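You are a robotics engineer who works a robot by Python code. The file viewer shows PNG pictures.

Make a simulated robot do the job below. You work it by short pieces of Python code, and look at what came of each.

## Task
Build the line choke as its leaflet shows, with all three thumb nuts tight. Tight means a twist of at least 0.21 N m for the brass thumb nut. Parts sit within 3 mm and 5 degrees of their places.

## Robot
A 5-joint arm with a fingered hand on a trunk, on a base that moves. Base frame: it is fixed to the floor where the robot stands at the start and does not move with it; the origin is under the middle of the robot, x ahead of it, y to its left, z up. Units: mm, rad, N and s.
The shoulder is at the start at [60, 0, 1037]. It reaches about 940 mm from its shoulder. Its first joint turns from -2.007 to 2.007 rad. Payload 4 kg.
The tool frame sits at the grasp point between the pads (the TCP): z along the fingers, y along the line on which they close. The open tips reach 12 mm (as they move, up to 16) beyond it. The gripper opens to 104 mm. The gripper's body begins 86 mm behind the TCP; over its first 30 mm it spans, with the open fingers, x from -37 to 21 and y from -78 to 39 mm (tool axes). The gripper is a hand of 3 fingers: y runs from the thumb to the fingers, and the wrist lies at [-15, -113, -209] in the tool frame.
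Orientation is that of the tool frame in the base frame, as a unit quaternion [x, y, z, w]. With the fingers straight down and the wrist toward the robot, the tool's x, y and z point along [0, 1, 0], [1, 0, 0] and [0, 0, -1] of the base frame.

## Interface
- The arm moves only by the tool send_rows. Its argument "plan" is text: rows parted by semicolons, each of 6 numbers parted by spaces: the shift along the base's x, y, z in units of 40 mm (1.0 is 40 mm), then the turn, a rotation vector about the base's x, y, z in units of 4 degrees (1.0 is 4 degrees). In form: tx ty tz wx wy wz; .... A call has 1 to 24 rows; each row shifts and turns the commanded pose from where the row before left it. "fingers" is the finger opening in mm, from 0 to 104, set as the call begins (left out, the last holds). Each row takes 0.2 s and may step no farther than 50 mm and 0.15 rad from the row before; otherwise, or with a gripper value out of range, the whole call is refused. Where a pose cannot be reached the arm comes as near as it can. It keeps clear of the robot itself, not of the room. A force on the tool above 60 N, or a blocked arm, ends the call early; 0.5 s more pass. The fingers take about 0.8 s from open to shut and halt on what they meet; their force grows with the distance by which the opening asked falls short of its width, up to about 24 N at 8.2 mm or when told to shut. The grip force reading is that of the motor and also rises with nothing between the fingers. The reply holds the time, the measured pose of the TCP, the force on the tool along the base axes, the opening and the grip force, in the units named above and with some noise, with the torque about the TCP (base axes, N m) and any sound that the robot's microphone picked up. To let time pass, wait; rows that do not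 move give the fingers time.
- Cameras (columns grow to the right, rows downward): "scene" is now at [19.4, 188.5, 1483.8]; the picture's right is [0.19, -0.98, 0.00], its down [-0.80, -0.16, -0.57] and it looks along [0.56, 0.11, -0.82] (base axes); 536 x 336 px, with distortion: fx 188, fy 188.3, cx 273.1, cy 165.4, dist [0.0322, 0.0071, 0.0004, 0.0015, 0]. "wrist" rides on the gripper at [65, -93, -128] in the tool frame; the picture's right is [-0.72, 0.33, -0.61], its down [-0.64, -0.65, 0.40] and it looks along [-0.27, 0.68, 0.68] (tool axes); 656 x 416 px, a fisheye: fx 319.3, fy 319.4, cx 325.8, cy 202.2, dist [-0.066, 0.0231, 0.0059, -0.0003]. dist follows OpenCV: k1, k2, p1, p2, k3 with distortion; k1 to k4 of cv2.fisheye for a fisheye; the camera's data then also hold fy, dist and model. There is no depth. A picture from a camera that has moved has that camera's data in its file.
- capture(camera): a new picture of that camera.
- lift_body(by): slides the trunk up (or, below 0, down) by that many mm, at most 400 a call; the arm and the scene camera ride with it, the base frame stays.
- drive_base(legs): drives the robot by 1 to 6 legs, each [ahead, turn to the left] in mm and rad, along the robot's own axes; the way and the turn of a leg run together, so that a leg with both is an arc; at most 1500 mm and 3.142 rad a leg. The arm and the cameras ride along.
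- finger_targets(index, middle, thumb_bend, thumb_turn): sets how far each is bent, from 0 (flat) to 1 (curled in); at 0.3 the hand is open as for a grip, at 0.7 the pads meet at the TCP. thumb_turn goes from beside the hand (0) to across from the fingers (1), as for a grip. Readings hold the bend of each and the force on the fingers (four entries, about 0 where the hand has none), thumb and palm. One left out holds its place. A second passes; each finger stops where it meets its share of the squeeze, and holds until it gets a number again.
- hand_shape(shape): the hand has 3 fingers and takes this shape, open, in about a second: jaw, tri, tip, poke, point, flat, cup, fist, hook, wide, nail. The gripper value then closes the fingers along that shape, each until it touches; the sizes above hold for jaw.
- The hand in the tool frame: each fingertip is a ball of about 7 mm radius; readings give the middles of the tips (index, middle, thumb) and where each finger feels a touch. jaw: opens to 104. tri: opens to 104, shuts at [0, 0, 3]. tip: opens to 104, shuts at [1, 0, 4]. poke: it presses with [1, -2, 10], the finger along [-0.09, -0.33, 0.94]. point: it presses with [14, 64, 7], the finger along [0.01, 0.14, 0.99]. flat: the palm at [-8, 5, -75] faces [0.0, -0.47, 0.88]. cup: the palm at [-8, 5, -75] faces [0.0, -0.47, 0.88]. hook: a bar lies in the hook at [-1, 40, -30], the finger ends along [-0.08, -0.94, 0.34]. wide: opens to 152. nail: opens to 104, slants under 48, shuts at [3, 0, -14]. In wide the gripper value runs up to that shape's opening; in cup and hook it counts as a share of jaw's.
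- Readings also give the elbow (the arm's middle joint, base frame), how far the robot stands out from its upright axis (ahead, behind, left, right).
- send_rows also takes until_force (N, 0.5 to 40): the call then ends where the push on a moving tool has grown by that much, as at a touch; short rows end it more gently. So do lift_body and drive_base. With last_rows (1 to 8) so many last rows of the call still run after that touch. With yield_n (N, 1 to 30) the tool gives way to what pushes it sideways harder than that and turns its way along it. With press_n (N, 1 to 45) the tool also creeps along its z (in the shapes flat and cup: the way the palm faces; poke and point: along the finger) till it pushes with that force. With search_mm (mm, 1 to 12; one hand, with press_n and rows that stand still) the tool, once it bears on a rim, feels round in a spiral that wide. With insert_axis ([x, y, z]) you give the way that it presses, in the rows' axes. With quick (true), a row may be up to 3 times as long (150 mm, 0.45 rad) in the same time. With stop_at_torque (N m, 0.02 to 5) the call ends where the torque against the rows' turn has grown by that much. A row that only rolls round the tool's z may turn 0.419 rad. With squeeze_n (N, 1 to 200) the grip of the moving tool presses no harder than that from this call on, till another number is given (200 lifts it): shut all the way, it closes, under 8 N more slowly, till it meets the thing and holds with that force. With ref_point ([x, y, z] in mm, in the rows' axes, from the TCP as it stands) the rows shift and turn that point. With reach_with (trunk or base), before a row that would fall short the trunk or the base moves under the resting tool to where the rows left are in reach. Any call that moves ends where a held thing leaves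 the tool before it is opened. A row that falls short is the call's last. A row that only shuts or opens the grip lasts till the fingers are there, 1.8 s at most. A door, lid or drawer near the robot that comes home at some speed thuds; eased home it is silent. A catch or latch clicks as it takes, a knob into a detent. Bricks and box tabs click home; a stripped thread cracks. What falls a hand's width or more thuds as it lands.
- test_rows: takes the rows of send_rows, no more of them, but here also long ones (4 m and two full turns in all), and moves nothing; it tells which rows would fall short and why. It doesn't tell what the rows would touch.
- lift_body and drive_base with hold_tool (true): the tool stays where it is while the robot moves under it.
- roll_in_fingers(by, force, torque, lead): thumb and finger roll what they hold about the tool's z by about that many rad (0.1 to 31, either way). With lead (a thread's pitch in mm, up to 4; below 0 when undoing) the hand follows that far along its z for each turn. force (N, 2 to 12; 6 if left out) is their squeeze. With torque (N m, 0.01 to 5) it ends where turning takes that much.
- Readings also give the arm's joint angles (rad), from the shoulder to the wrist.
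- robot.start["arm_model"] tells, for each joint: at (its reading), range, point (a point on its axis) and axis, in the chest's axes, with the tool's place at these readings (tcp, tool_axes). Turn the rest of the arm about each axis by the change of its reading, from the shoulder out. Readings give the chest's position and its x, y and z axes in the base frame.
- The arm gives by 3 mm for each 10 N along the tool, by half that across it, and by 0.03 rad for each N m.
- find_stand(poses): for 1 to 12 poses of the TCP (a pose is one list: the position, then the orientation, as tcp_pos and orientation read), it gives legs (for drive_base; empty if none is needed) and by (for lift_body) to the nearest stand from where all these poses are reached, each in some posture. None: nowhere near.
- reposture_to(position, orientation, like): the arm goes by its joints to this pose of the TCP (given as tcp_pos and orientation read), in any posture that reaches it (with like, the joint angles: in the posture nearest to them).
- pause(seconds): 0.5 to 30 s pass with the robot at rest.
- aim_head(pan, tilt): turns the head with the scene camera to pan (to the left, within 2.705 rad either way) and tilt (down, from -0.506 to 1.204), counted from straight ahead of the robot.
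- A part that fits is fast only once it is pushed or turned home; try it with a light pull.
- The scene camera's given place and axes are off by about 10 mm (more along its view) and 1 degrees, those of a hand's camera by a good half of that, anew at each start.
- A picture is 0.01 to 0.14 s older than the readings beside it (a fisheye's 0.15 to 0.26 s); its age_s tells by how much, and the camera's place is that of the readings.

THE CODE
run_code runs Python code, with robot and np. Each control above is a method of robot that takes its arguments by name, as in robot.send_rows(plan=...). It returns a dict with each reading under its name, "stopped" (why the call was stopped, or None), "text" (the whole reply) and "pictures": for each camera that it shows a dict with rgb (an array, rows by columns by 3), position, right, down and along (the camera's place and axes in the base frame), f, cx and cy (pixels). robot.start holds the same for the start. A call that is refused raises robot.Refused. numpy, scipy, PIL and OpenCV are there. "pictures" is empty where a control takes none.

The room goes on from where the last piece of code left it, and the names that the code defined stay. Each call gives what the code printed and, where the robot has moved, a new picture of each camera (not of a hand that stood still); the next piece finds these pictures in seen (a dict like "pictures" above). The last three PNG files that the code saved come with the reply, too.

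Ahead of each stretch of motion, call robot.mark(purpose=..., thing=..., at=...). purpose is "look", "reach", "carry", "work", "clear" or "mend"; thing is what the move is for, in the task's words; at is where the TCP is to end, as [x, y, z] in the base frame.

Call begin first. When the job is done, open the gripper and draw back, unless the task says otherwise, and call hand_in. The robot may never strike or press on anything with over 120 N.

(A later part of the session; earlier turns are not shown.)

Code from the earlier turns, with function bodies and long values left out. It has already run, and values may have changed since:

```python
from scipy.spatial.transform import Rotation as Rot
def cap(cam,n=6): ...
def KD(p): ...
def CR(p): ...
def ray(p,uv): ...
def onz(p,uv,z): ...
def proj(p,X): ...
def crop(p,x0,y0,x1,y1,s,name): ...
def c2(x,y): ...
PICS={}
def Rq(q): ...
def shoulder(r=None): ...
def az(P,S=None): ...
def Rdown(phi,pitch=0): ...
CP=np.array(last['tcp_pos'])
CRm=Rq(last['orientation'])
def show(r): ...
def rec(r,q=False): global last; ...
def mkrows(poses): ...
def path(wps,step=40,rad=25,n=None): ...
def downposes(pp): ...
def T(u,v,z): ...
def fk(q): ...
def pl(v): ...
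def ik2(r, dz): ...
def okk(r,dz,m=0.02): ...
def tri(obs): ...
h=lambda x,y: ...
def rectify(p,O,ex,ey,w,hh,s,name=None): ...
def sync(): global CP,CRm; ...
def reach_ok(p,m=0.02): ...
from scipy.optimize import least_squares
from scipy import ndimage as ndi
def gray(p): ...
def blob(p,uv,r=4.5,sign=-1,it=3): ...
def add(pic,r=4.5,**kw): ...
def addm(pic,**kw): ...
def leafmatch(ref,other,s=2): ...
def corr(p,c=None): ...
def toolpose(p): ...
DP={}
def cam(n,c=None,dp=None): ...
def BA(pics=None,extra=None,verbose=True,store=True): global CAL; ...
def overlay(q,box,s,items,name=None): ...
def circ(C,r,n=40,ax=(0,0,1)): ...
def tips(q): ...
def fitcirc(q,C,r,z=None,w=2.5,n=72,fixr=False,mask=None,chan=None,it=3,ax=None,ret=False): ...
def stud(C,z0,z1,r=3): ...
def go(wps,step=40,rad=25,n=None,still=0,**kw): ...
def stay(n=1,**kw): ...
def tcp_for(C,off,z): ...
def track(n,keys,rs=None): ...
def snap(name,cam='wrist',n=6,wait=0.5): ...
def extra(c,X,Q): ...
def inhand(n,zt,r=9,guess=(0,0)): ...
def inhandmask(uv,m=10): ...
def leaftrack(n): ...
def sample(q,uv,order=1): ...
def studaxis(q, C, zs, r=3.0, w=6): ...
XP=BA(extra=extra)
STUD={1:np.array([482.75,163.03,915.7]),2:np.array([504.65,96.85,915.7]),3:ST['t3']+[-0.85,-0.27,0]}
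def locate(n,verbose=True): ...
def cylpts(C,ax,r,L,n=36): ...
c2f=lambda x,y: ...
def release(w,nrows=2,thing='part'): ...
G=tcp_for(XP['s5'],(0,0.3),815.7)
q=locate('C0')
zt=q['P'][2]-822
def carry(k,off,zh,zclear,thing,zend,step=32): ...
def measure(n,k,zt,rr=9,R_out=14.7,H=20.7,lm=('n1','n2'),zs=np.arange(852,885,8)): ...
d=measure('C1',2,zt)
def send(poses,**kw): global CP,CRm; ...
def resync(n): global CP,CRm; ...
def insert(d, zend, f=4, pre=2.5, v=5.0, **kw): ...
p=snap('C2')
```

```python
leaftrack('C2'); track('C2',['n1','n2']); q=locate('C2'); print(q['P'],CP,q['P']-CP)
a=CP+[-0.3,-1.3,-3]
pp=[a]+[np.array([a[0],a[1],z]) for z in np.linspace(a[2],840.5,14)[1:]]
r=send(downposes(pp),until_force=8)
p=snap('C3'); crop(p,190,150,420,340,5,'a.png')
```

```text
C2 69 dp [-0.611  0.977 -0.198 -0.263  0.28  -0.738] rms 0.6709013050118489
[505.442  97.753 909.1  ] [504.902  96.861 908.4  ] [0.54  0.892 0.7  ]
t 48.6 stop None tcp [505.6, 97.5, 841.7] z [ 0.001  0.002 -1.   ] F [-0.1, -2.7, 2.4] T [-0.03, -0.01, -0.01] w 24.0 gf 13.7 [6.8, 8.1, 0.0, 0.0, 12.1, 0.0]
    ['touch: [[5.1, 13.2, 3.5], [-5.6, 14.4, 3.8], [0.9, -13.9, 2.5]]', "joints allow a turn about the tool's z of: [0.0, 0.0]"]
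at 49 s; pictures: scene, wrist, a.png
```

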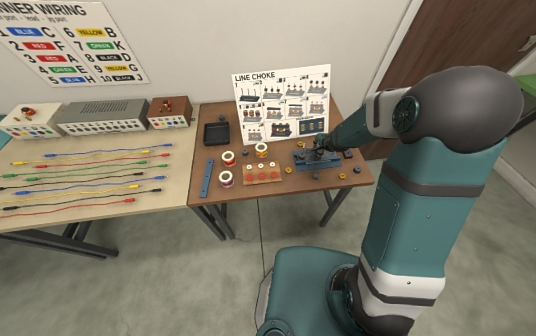

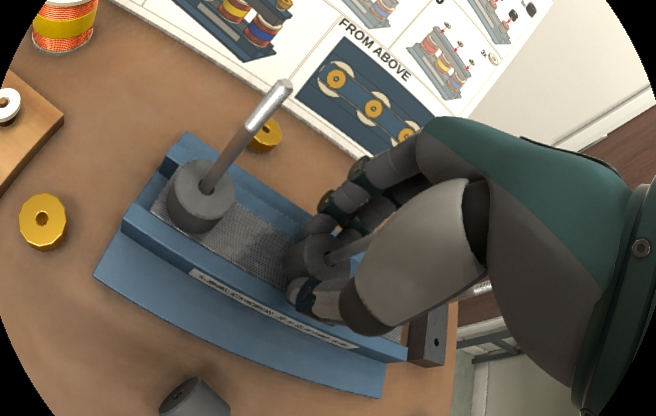

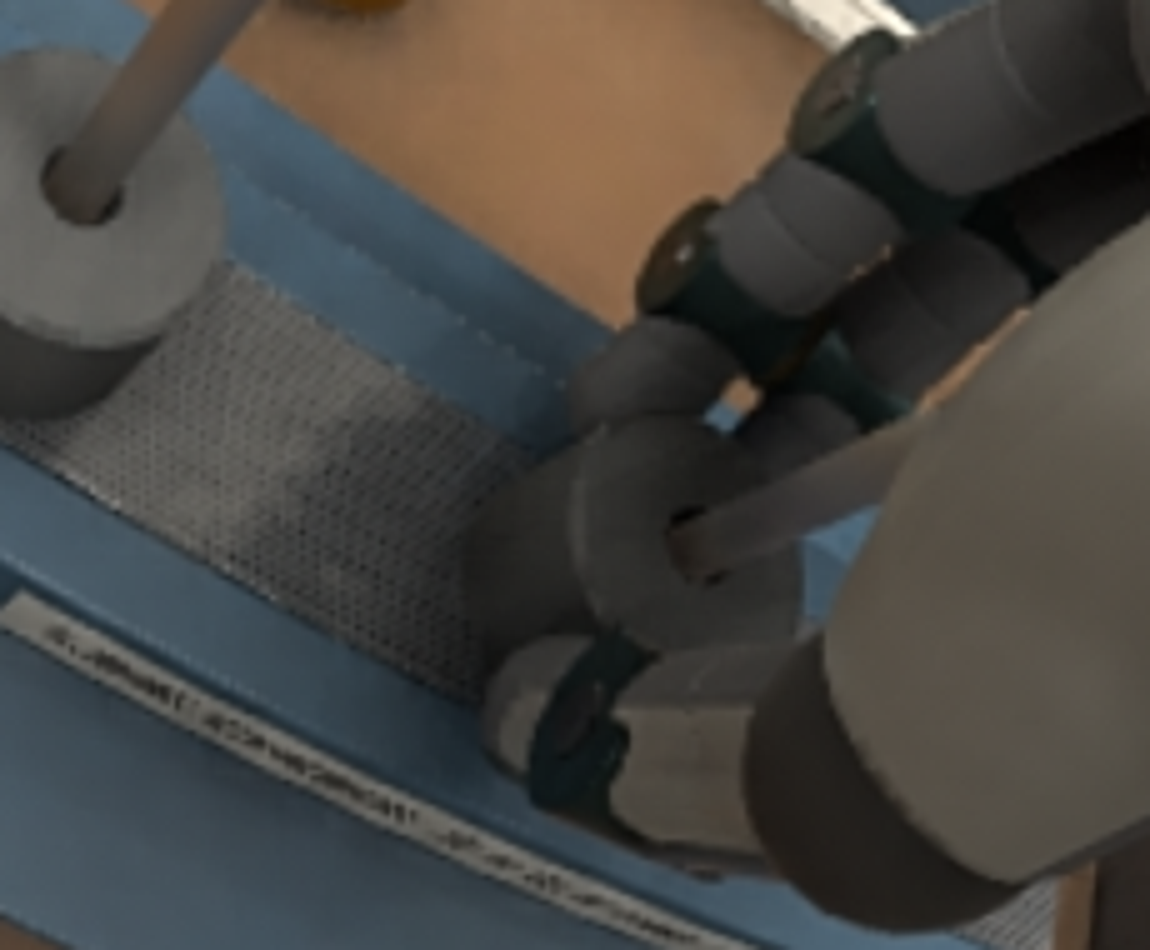

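```python
release(45,1,'core slug')
def reach(C,z,off=(0,0.3),zc=950,thing='part',via=None,**kw):
    G=tcp_for(C,off,z)
    robot.mark(purpose='reach',thing=thing,at=list(G))
    pp=path([[CP[0],CP[1],zc]]+(via or [])+[[G[0],G[1],zc],G+[0,0,12]],step=40,rad=22)
    pp+=[G+[0,0,4],G,G]
    assert all(reach_ok(p,0.005) for p in pp),'unreachable'
    return send(downposes(pp),**kw)
r=reach(XP['s6'],815.7,thing='core slug')
p=snap('D0'); print(leaftrack('D0')); track('D0',['s6','n3']); q=locate('D0'); zt=q['P'][2]-822.2; print(inhand('D0',zt),q['P']-CP,Rot.from_matrix(q['R']@CRm.T).as_rotvec())
overlay(q,(200,170,400,340),6,tips(q)+[(circ(XP['s6'],14.6),(255,0,0))],'a.png');
```

```text
t 49.9 stop None tcp [503.8, 97.3, 841.8] z [ 0.001  0.002 -1.   ] F [-0.9, -0.3, -0.8] T [-0.03, 0.02, -0.01] w 44.8 gf 0.1 [0.0, 0.0, 0.1, 0.0, 0.0, 0.0]
    ['mean force: [0.27, -0.85, 1.0]', "joints allow a turn about the tool's z of: [0.0, 0.0]"]
t 53.1 stop None tcp [474.2, -75.1, 817.6] z [ 0.002  0.001 -1.   ] F [0.8, -0.9, -0.3] T [0.04, 0.02, 0.02] w 44.9 gf 0.1 [0.1, 0.0, 0.0, 0.0, 0.0, 0.0]
    ["joints allow a turn about the tool's z of: [0.0, 0.0]"]
0
D0 2 dp [-0.626  0.557 -0.177  0.14  -0.056 -1.393] rms 0.13111236031370013
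(array([-0.774,  0.228, -4.694]), array([328.54 , 260.166])) [0.292 0.852 1.806] [ 0.001 -0.001 -0.004]
at 53 s; pictures: scene, wrist, a.png
```

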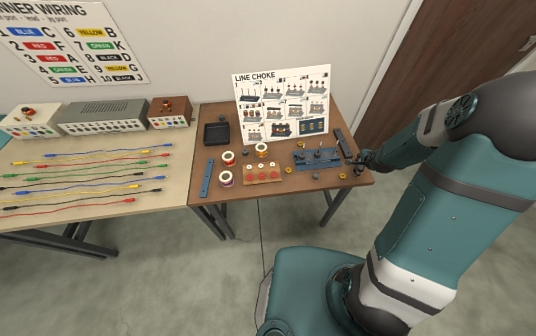

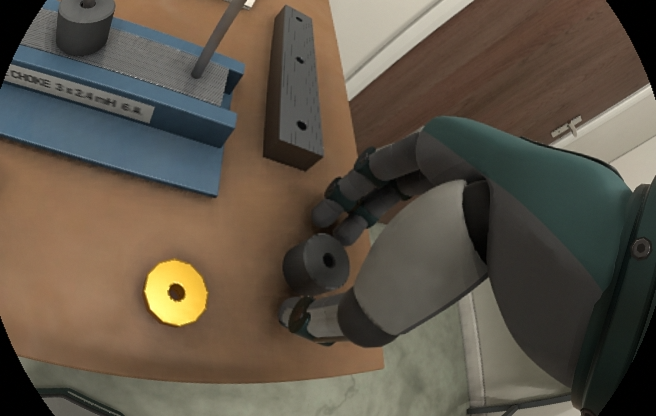

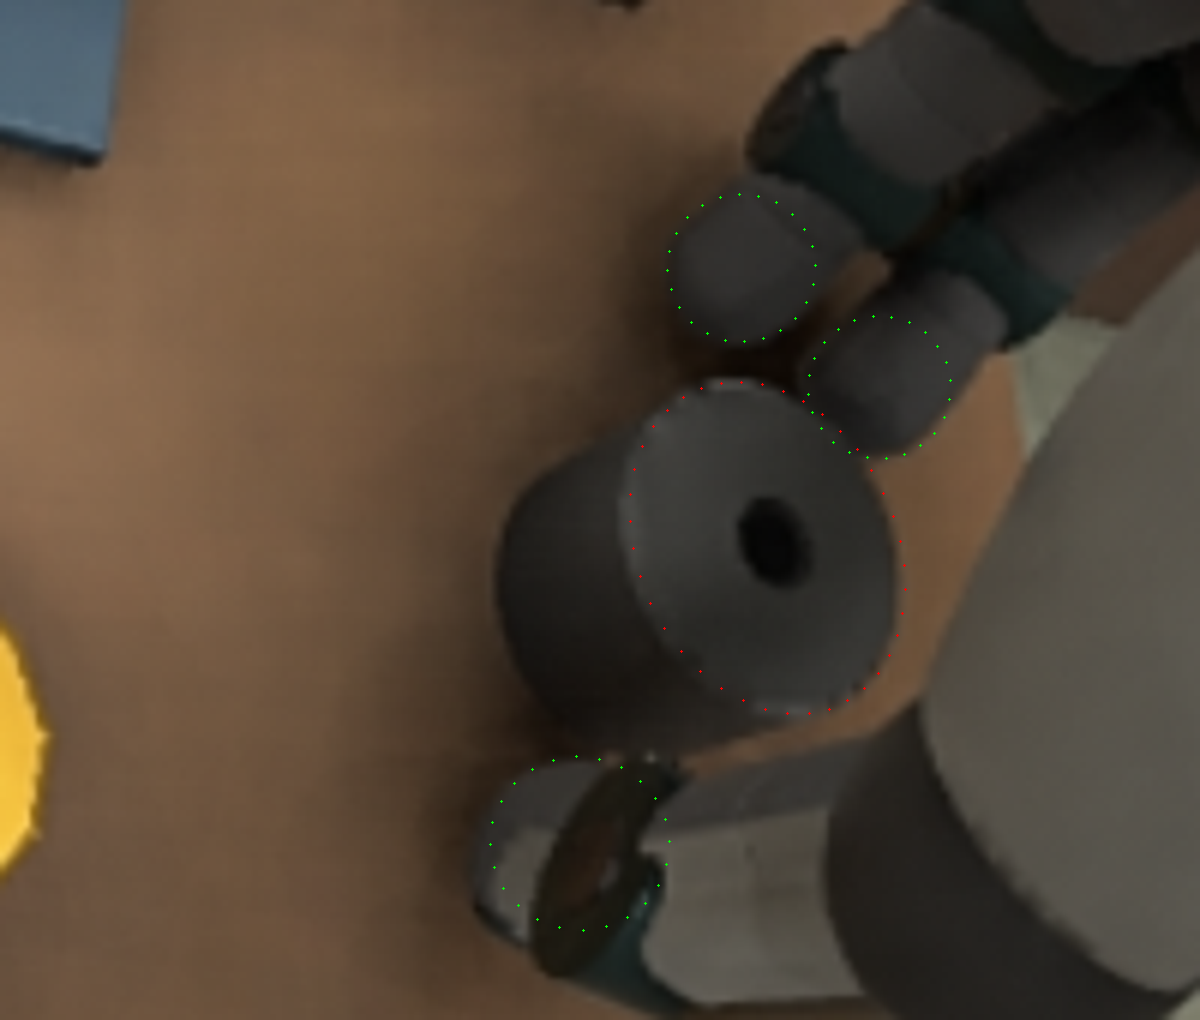

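```python
CP=CP+[0.3,0.6,1.3]
r=stay(1,fingers=0,squeeze_n=14)
r=carry(3,(0,0.2),936,951,'core slug onto right stud',842)
d=measure('D1',3,zt)
```

```text
t 54.6 stop None tcp [474.2, -75.0, 817.2] z [ 0.002  0.001 -1.   ] F [0.4, 0.3, 0.8] T [0.03, -0.01, -0.04] w 24.8 gf 9.7 [3.2, 4.3, 0.1, 0.0, 7.6, 0.0]
    ['mean force: [0.19, -0.16, 0.03]', 'touch: [[6.8, 13.5, 3.9], [-7.1, 14.8, 3.4], [-0.7, -13.9, 3.2]]', "joints allow a turn about the tool's z of: [0.0, 0.0]"]
t 57.5 stop None tcp [526.6, 29.5, 933.7] z [ 0.001 -0.001 -1.   ] F [-0.9, 0.7, -1.8] T [-0.02, 0.03, 0.01] w 20.9 gf 14.3 [5.5, 7.4, 0.0, 0.1, 12.7, 0.1]
    ['mean force: [0.24, 0.0, -1.38]', 'touch: [[7.0, 12.0, 4.0], [-8.4, 13.9, 3.6], [-0.5, -13.6, 2.8]]', "joints allow a turn about the tool's z of: [0.0, 0.0]"]
D1 41 dp [-0.452  0.505  0.791  1.101 -0.498  0.307] rms 0.09960199562777387
in hand [-1.895 -0.61  -4.694] outer [-1.266 -0.488 -4.694] 14.49251137285778 47 P-CP [-0.182 -0.256 -0.748]
stud lateral [ 0.65  0.1  -0.2  -0.2   0.4 ]
to go [ 0.841  1.873 -3.547]
at 58 s; pictures: scene, wrist, a.png
```

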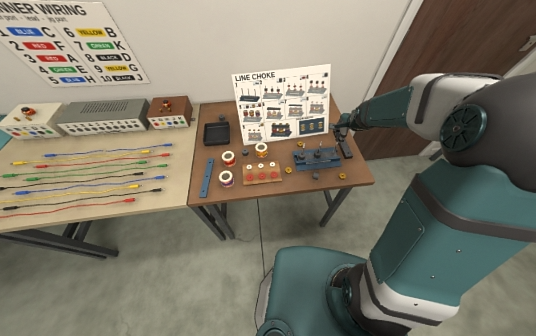

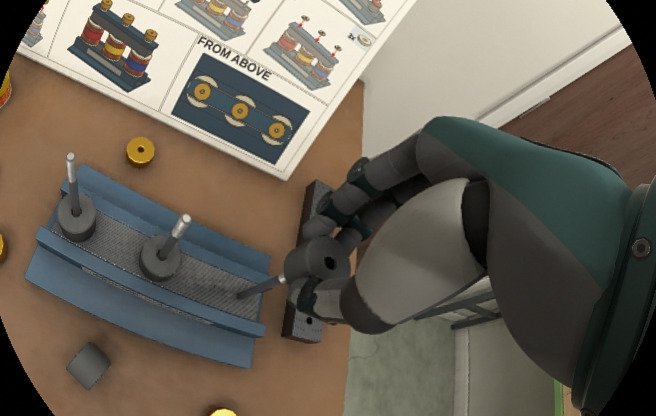

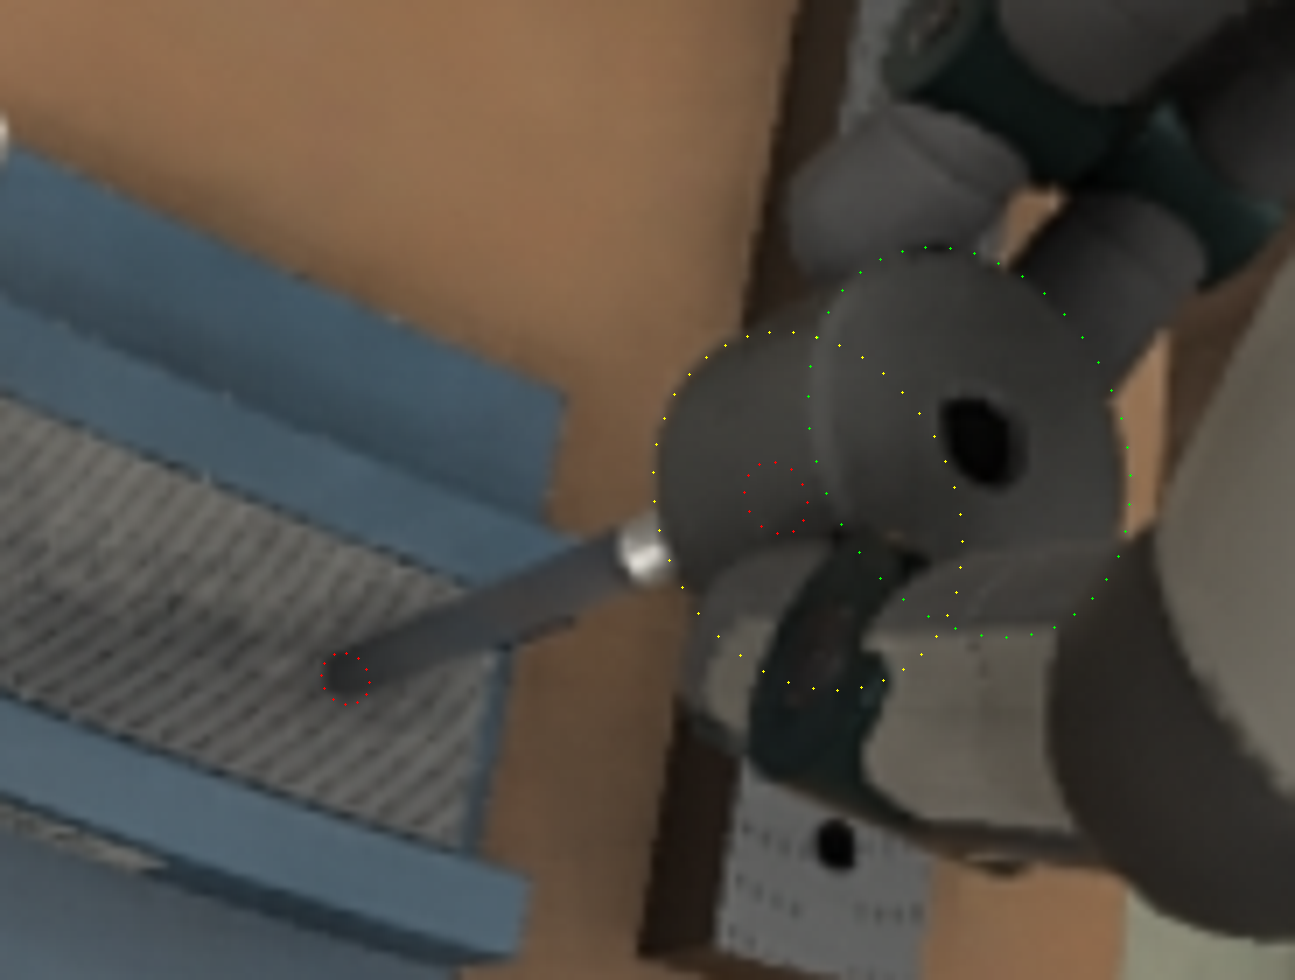

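```python
r=insert(d,842.5,f=6,pre=2)
p=snap('D2'); crop(p,190,150,420,340,5,'a.png')
# red discs and white washers from the earlier pictures
q=cam('B4'); crop(PICS['B9'],0,60,170,310,5,'b.png'); crop(PICS['A4'],20,0,270,160,5,'c.png')
```

```text
t 62.0 stop None tcp [527.3, 32.2, 844.2] z [ 0.004  0.001 -1.   ] F [0.0, 0.0, 4.2] T [0.04, 0.0, -0.05] w 20.9 gf 13.8 [5.7, 8.3, 0.1, 0.0, 13.7, 0.0]
    ['touch: [[7.0, 12.9, 4.0], [-7.7, 13.7, 3.3], [-0.9, -13.1, 3.1]]', "joints allow a turn about the tool's z of: [0.0, 0.0]"]
at 62 s; pictures: scene, wrist, a.png, b.png, c.png
```

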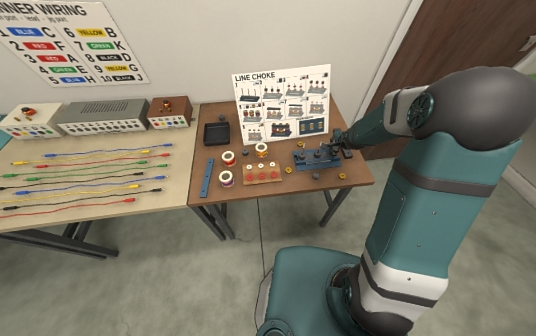

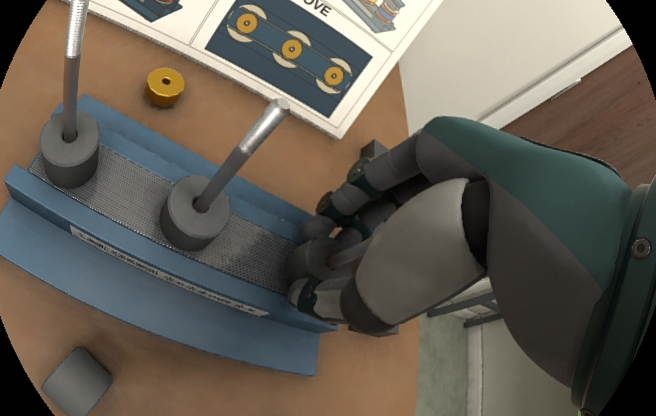

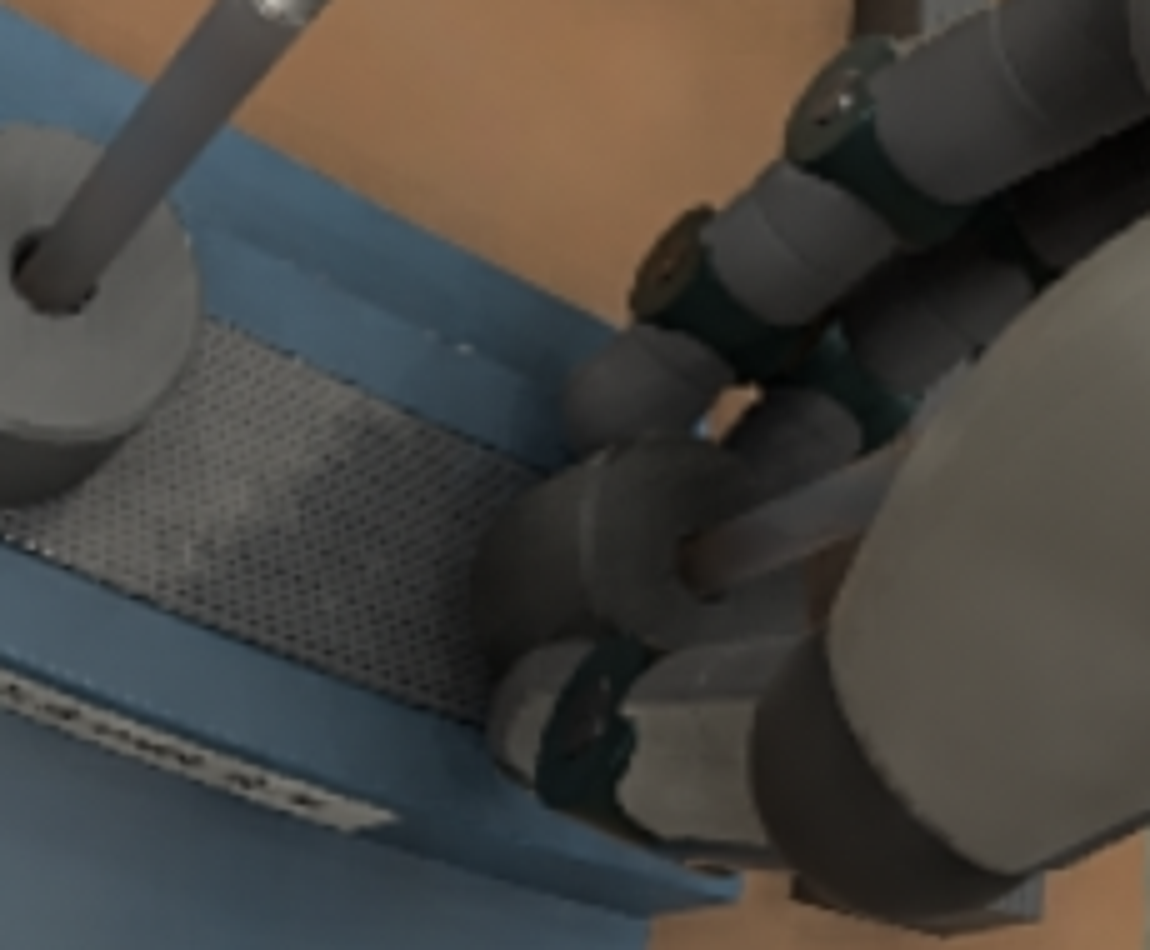

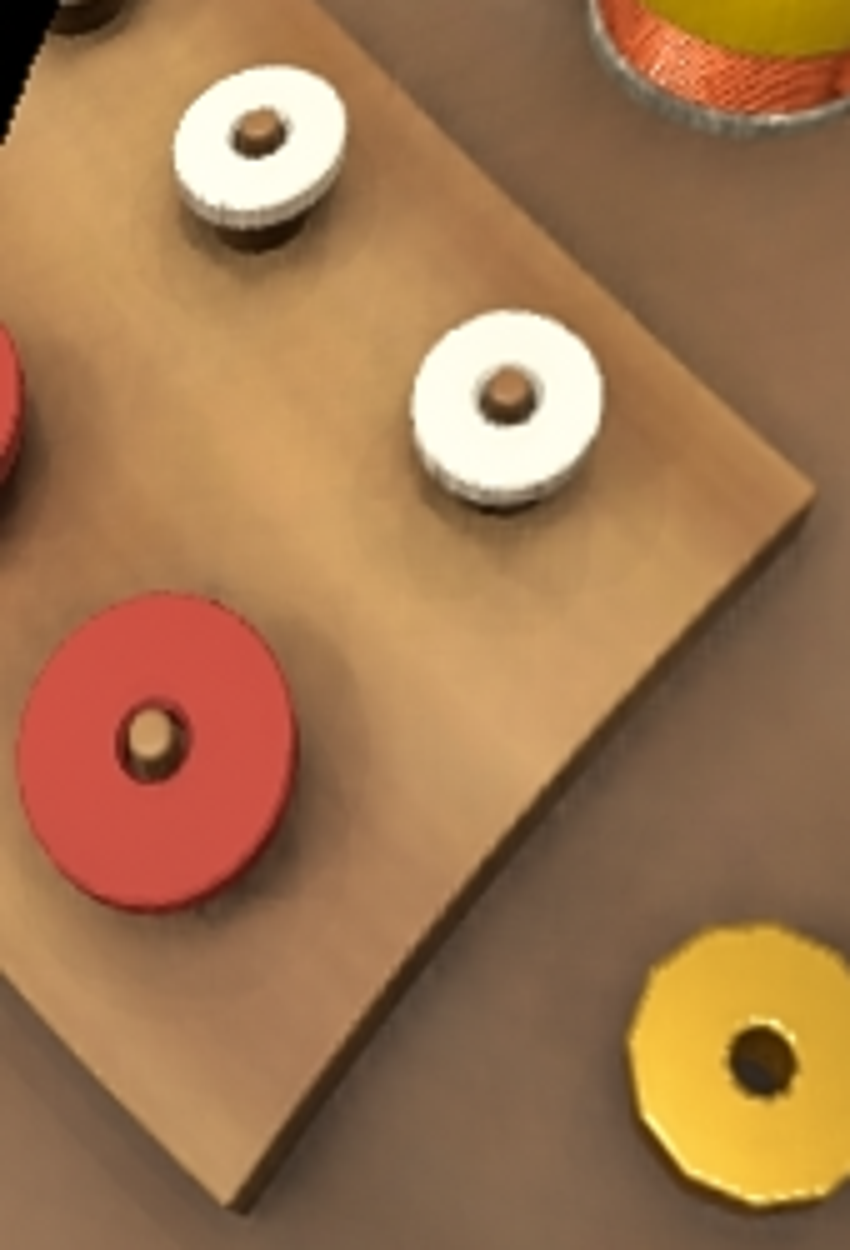

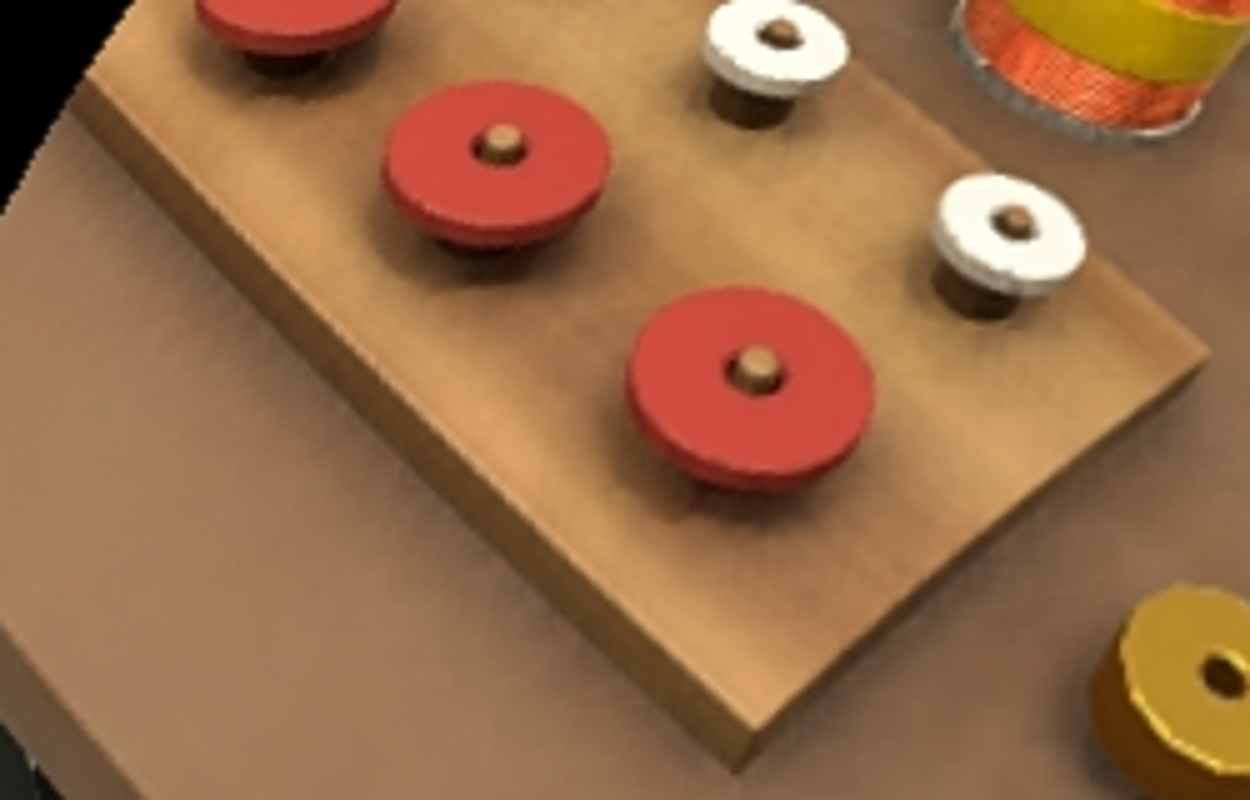

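```python
def silho(q,C,r,H,n=48):
    # points of the outline of an upright cylinder whose top centre is C; returns 3D rim points and outward directions
    th=np.linspace(0,2*np.pi,n,endpoint=False); e=np.c_[np.cos(th),np.sin(th),0*th]
    X=C+r*e; v=q['position']-X; near=(v*e).sum(1)>0
    X[near,2]-=H
    return X,e,near
def edgepts(q,X,e,w,f=None):
    t=np.linspace(-w,w,41); uv=proj(q,(X[:,None,:]+t[None,:,None]*e[:,None,:]).reshape(-1,3)).reshape(len(X),41,2)
    v=sample(q,uv,3)
    if f is None: g=np.linalg.norm(ndi.gaussian_filter1d(v,1.5,axis=1,order=1,mode='nearest'),axis=2)
    else: g=-ndi.gaussian_filter1d(f(v),1.5,axis=1,order=1,mode='nearest')
    j=g.argmax(1); gm=g.max(1); ok=(j>1)&(j<39)&(gm>0.3*np.median(gm))
    jj=np.clip(j,1,39); i=np.arange(len(X)); a,b,c=g[i,jj-1],g[i,jj],g[i,jj+1]
    off=(jj+(a-c)/2/(a-2*b+c-1e-9)-20)*(t[1]-t[0])
    P=proj(q,X+off[:,None]*e)
    ok&=(P[:,0]>3)&(P[:,0]<652)&(P[:,1]>3)&(P[:,1]<412)&(np.hypot(P[:,0]-326,P[:,1]-202)<335)
    return P,ok
def fitcyl(ns,C,r,H,f=None,w=3,fix=(),it=4,mask=True):
    x=np.r_[C,r,H].astype(float); Q=[cam(n) for n in ns]; x0=x.copy()
    for k in range(it):
        D=[]
        for q in Q:
            X,e,near=silho(q,x[:3],x[3],x[4]); P,ok=edgepts(q,X,e,w,f)
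            if mask: ok&=np.array([not inhandmask(u,2) for u in P])
            if ok.sum()>5: D.append((q['position'],ray(q,P[ok]),near[ok]))
        def res(x):
            out=[]
            for o,d,near in D:
                z=x[2]-near*x[4]; Y=o+d*((z-o[2])/d[:,2])[:,None]; out.append(np.hypot(Y[:,0]-x[0],Y[:,1]-x[1])-x[3])
            return np.concatenate(out+[np.array([(x[i]-x0[i])*100 for i in fix])])
        s=least_squares(res,x,loss='soft_l1',f_scale=0.15); x=s.x; w=max(w*.7,1.3)
    return x,np.median(np.abs(s.fun)),len(s.fun)
red=lambda v:(v[...,0]-1.5*v[...,1])/(v.sum(-1)+30)*300
white=lambda v:v[...,2]
for n in ('B9','B8','C3','D2'):
    leaftrack(n); track(n,[a for a in ('n1','n2') if not inhandmask(proj(cam(n),XP[a]),12) and 15<proj(cam(n),XP[a])[0]]); locate(n)
PART={}
for k,a,b in (('r1',(70,278),(144,130)),('r2',(123,332),(213,200)),('r3',(185,391),(298,282)),('w1',(134,222),(237,81)),('w2',(186,271),(304,143)),('w3',(244,324),(384,211))):
    X,e=tri([(cam('A1'),h(*a)),(cam('A3'),h(*b))])
    isr=k[0]=='r'
    x,m,nn=fitcyl(['A1','A2','A3','A4','B1','B3','B4','B6','B7','B9'],X-[0,0,2],14.5 if isr else 10,3.5,red if isr else white); PART[k]=x; print(k,X,x,m,nn)
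q=cam('A4'); print('board corners',[tri([(q,[20+x/5-.4,y/5-.4]),(cam('B9'),[x2/5-.4,60+y2/5-.4])]) for x,y,x2,y2 in ((755,737,232,1205),(1209,350,815,490))])
overlay(q,(20,0,270,160),5,[(silho(q,x[:3],x[3],x[4])[0],(0,0,255)) for x in PART.values()],'a.png');
```

```text
B9 56 dp [ 0.171 -0.125  0.572 -0.419 -0.475  0.89 ] rms 0.08391588105158561
B8 82 dp [-0.6   -0.004  1.21  -0.317 -1.312  1.156] rms 0.5301306513527532
C3 31 dp [-1.077  0.281  3.565  1.143 -1.861 -0.99 ] rms 0.19468548346163
D2 9 dp [-0.011  0.761  0.979  0.906 -0.623  0.101] rms 0.17283697254200908
r1 [345.528 360.828 821.229] [345.5   360.376 822.353  14.778   3.463] 0.19795554176408103 211
r2 [361.411 313.8   820.63 ] [360.924 312.618 822.619  15.102   1.858] 0.13139420068037921 347
r3 [377.016 265.739 820.868] [376.536 265.331 822.481  15.083   1.734] 0.11932200143922955 419
w1 [395.071 377.429 820.368] [394.502 376.178 823.176  10.891   0.272] 0.12844386897059046 364
w2 [411.772 331.007 817.983] [410.126 328.989 823.067  10.866   0.655] 0.12761297933377858 458
w3 [425.454 281.293 822.159] [425.631 281.609 823.209  10.893   0.335] 0.14063305793217573 480
board corners [(array([361.872, 229.122, 808.474]), [array([-0.072, -0.082]), array([0.095, 0.087])]), (array([458.529, 261.773, 810.47 ]), [array([0.17 , 0.209]), array([-0.236, -0.262])])]
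at 62 s; pictures: a.png
```

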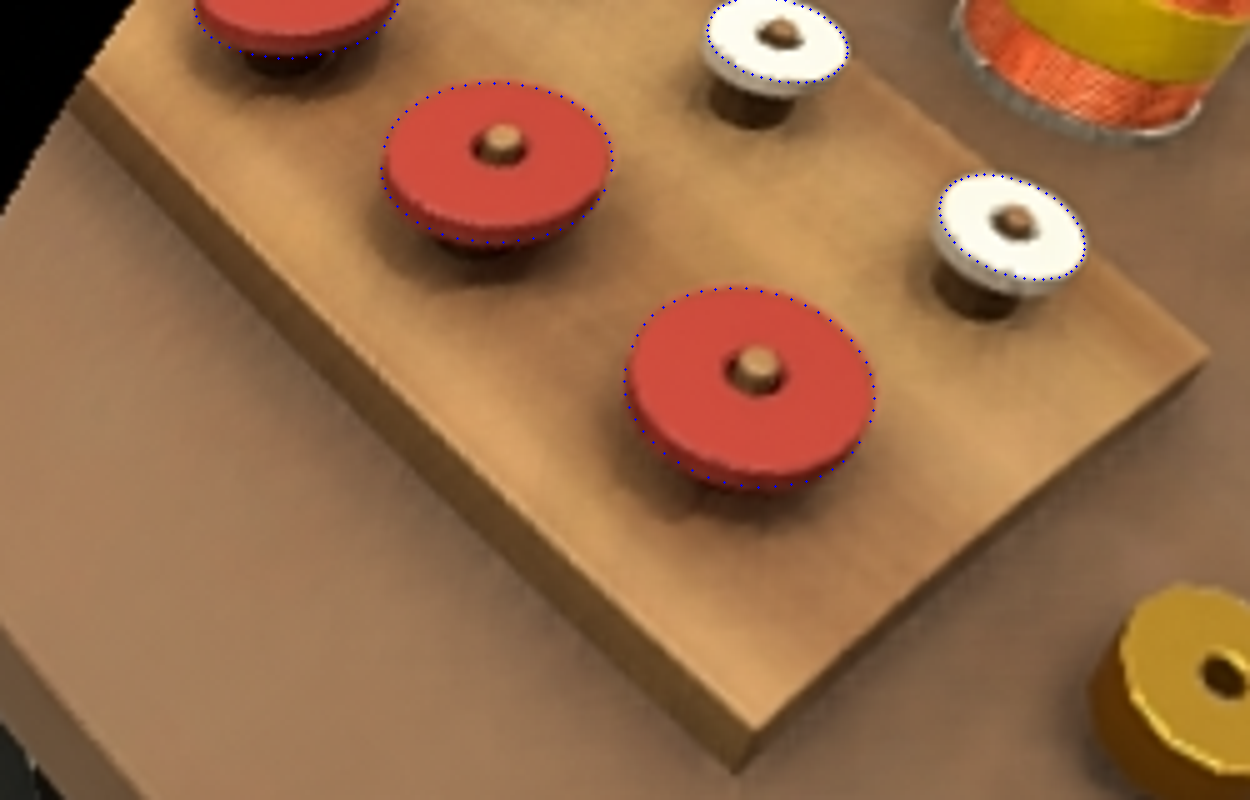

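```python
release(43,1,'core slug')
r=reach(PART['r3'][:3],824.5,off=(0,0.3),zc=945,thing='red gap disc',step=None) if False else reach(PART['r3'][:3],824.5,off=(0,0.3),zc=945,thing='red gap disc')
print(r['fingertips'])
for k in ('w1','w2','w3','r1','r2','r3'): PART[k][2]=823.0 if k[0]=='w' else 822.7
p=snap('E0'); print(leaftrack('E0')); track('E0',['s2']); q=locate('E0')
x,m,nn=fitcyl(['E0'],PART['r3'][:3],14.9,2.2,red,fix=(2,4),mask=False); print(x,m,nn,(x[:3]-q['P'])@q['R'],q['P']-CP)
overlay(q,(240,190,390,340),7,tips(q)+[(silho(q,x[:3],x[3],x[4])[0],(0,0,255))],'a.png');
```

```text
t 64.0 stop None tcp [527.3, 32.3, 844.4] z [ 0.001  0.001 -1.   ] F [0.2, 0.0, -0.6] T [0.02, 0.01, -0.01] w 42.8 gf 0.0 [0.0, 0.0, 0.0, 0.0, 0.1, 0.1]
    ['mean force: [0.09, -0.12, 0.53]', "joints allow a turn about the tool's z of: [0.0, 0.0]"]
t 67.5 stop None tcp [376.8, 265.7, 824.7] z [-0.002  0.001 -1.   ] F [-1.1, -0.3, 1.2] T [0.04, 0.02, -0.02] w 42.9 gf 0.0 [0.1, 1.2, 0.1, 0.1, 0.0, 0.1]
    ['touch: [-, [-10.5, 41.9, 0.7], -]', "joints allow a turn about the tool's z of: [0.0, 0.0]"]
[[9.5, 27.7, 4.5], [-9.9, 28.3, 4.4], [0.4, -30.0, 3.0]]
35
E0 36 dp [ 0.328 -0.313  0.723  0.404 -1.086 -0.475] rms 0.19238153817007267
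[376.893 265.477 822.7    15.067   2.2  ] 0.13969142223937325 50 [-0.135  0.054  1.912] [0.485 0.393 0.112]
at 68 s; pictures: scene, wrist, a.png
```

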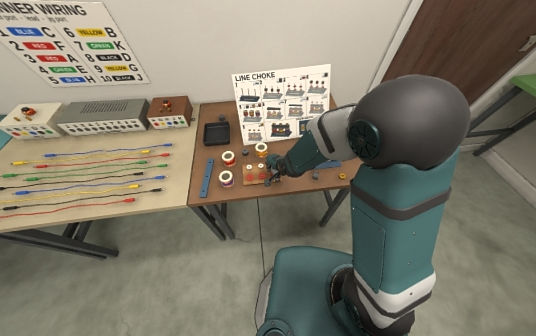

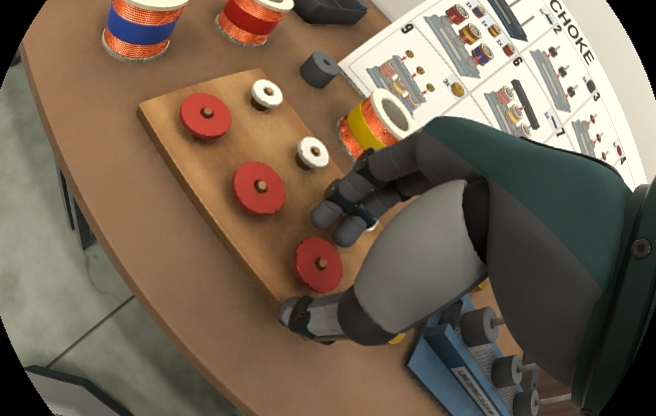

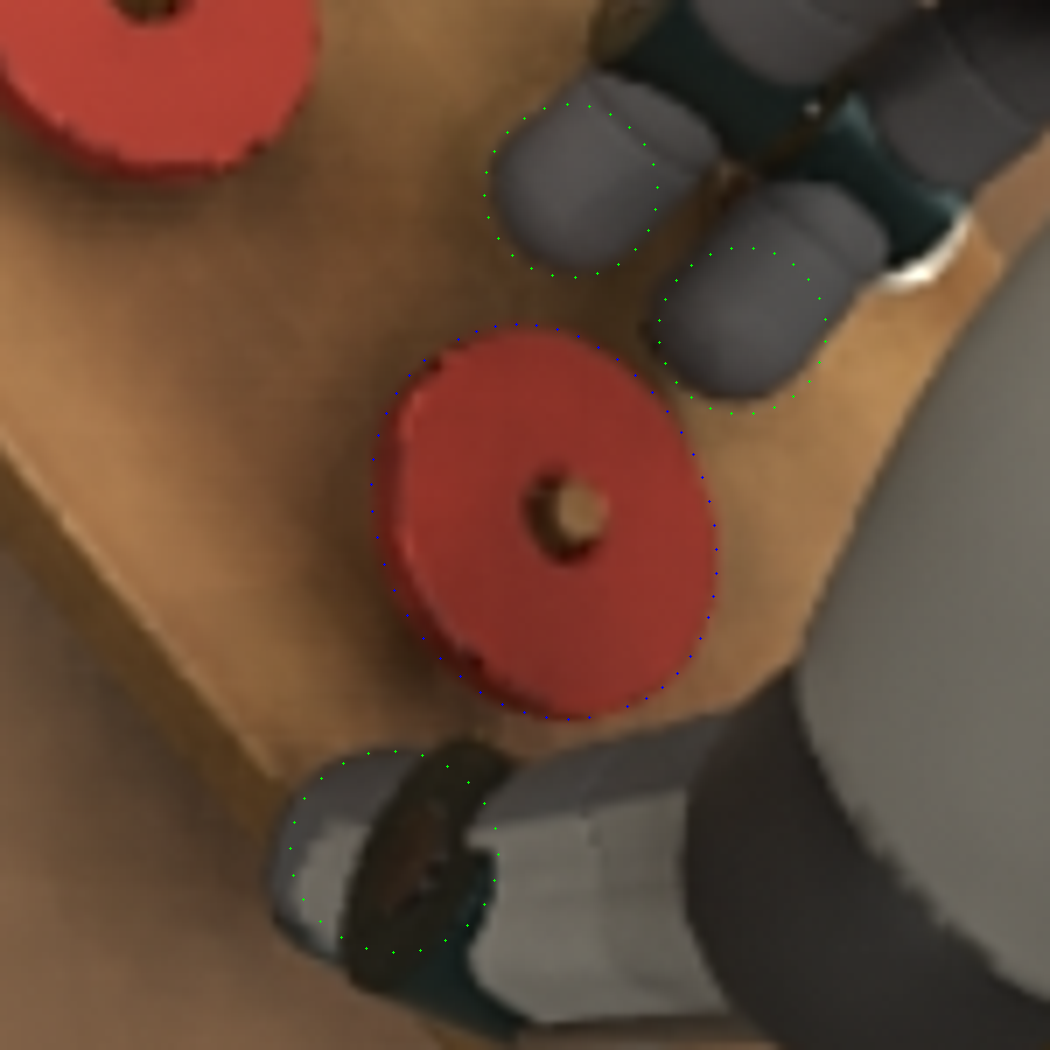

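```python
r=stay(1,fingers=0,squeeze_n=8)
p=snap('E1'); q=cam('E1',None,DP['E0']); DP['E1']=DP['E0']
x,m,nn=fitcyl(['E1'],PART['r3'][:3],15.0,2.2,red,fix=(2,3,4),mask=False); print(x,m,nn,(x[:3]-q['P'])@q['R'])
overlay(q,(240,190,390,340),7,[(silho(q,x[:3],x[3],x[4])[0],(0,0,255))],'a.png');
```

```text
t 69.8 stop None tcp [376.7, 265.7, 824.4] z [-0.002  0.001 -1.   ] F [-0.7, 0.5, -0.3] T [-0.02, -0.01, -0.05] w 23.5 gf 5.6 [1.8, 3.1, 0.0, 0.1, 4.7, 0.1]
    ['mean force: [-0.13, 0.07, 0.25]', 'touch: [[6.7, 13.5, 4.3], [-6.7, 13.3, 3.9], [-1.0, -15.1, 2.7]]', "joints allow a turn about the tool's z of: [0.0, 0.0]"]
[376.043 264.876 822.7    15.      2.2  ] 0.27631291716944517 41 [-0.199 -0.995  1.692]
at 70 s; pictures: scene, wrist, a.png
```

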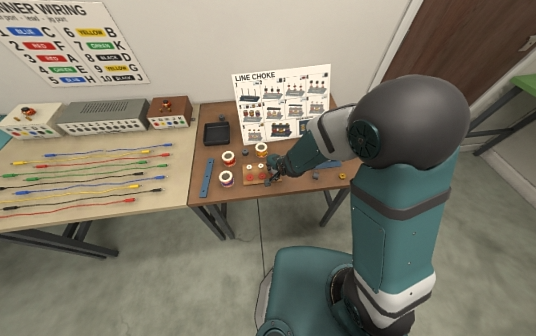

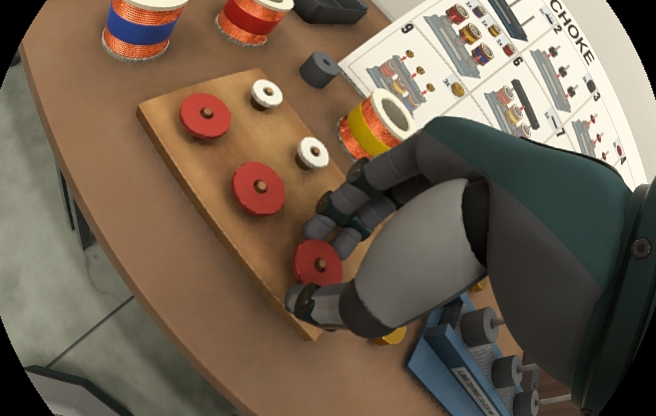

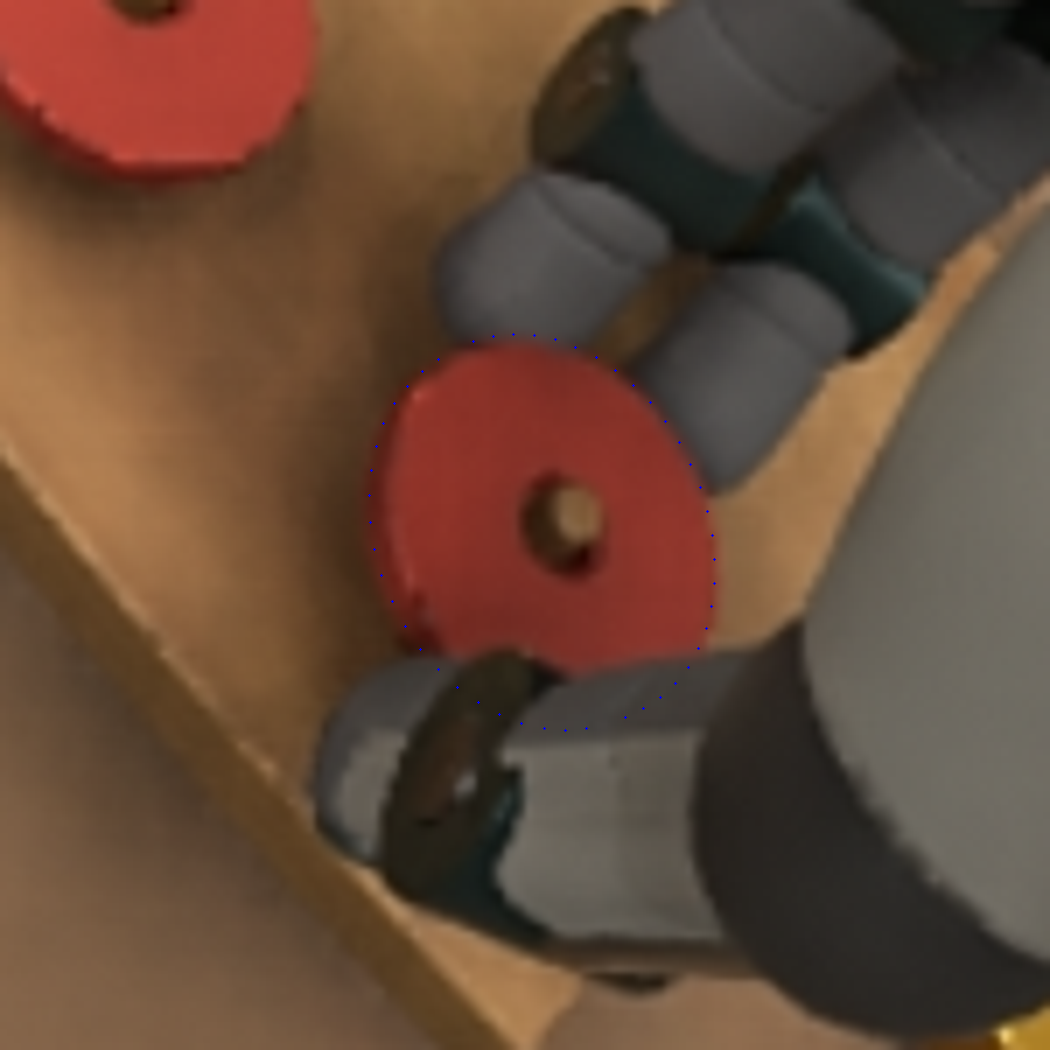

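```python
def carry(k,off,zh,zclear,thing,zend,step=32,slow=(3,8,16),via=None,**kw):
    global CP
    G=tcp_for(STUD[k],off,zh)
    robot.mark(purpose='carry',thing=thing,at=[G[0],G[1],zend])
    P0=CP.copy(); pp=[P0+[0,0,s] for s in slow]; CP=pp[-1].copy() if slow else CP
    pp+=path([[P0[0],P0[1],zclear]]+(via or [])+[[G[0],G[1],zclear],G],step=step,rad=22); CP=P0
    assert all(reach_ok(p,0.005) for p in pp),'unreachable'
    return send(downposes(pp+[G,G]),**kw)
def held(n,zt,r,H,f,guess=(0,0),hidden=lambda P:P[:,1]>280,w=3):
    # outline fit of a held disc, in the tool frame
    q=cam(n); qt=dict(q); F=np.diag([1,-1,-1.]); M=F@q['R'].T   # tool frame turned z-up
    qt['position']=M@(q['position']-q['P']); qt['right'],qt['down'],qt['along']=(M@CR(q)).T
    x=np.array([guess[0],-guess[1],-zt])
    for k in range(5):
        X,e,near=silho(qt,x,r,H,64); P,ok=edgepts(qt,X,e,w,f); ok&=~hidden(proj(qt,X))
        d=ray(qt,P[ok]); o=qt['position']; Y=o+d*((x[2]-near[ok]*H-o[2])/d[:,2])[:,None]
        s=least_squares(lambda a:np.hypot(Y[:,0]-a[0],Y[:,1]-a[1])-r,x[:2],loss='soft_l1',f_scale=0.15); x[:2]=s.x; w=max(w*.7,1.3)
    return np.array([x[0],-x[1],zt]),np.median(np.abs(s.fun)),ok.sum()
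def loc(n,lm=('n1','n2')):
    p=snap(n); leaftrack(n); q=cam(n)
    track(n,[a for a in lm if not inhandmask(proj(q,XP[a]),12) and 15<proj(q,XP[a])[0]<640 and 10<proj(q,XP[a])[1]<405])
    return locate(n)
def measure_disc(n,k,zt,r=15.0,H=2.2,f=red,zs=np.arange(860,885,8),zb=848,lm=('n1','n2'),**kw):
    q=loc(n,lm); t,m,nn=held(n,zt,r,H,f,**kw); C=q['P']+q['R']@t
    print('in hand',t,m,nn,'P-CP',q['P']-CP); print('stud lateral',studaxis(q,STUD[k],zs)[0][:,1])
    d=STUD[k]-(C-[0,0,3]); print('to go',d)
    overlay(q,(220,200,375,330),8,stud(STUD[k],zb,915.7)+[(silho(q,C,r,H)[0],(0,255,0)),(circ(C,4,16),(0,255,0))],'a.png')
    return d
zt=1.9
r=carry(1,(-0.2,-0.3),926,944,'red gap disc onto left stud',853)
d=measure_disc('E2',1,zt)
```

```text
t 73.2 stop None tcp [482.0, 162.4, 926.6] z [-0.     0.003 -1.   ] F [-0.7, 0.4, 0.1] T [-0.02, -0.04, 0.02] w 22.3 gf 5.5 [2.4, 3.8, 0.0, 0.1, 5.8, 0.0]
    ['mean force: [-0.04, 0.44, -0.58]', 'touch: [[7.4, 12.1, 3.6], [-7.3, 13.5, 4.3], [-0.8, -15.0, 3.0]]', "joints allow a turn about the tool's z of: [0.0, 0.0]"]
E2 83 dp [ 0.558  0.378  0.94  -0.13  -1.596  0.984] rms 0.08688569234233759
in hand [-0.86  -0.392  1.9  ] 0.4416358565433214 43 P-CP [ 0.57  -0.316  1.015]
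stud lateral [ 0.05 -0.05  0.1  -0.2 ]
to go [-0.678  0.97  -6.413]
at 73 s; pictures: scene, wrist, a.png
```

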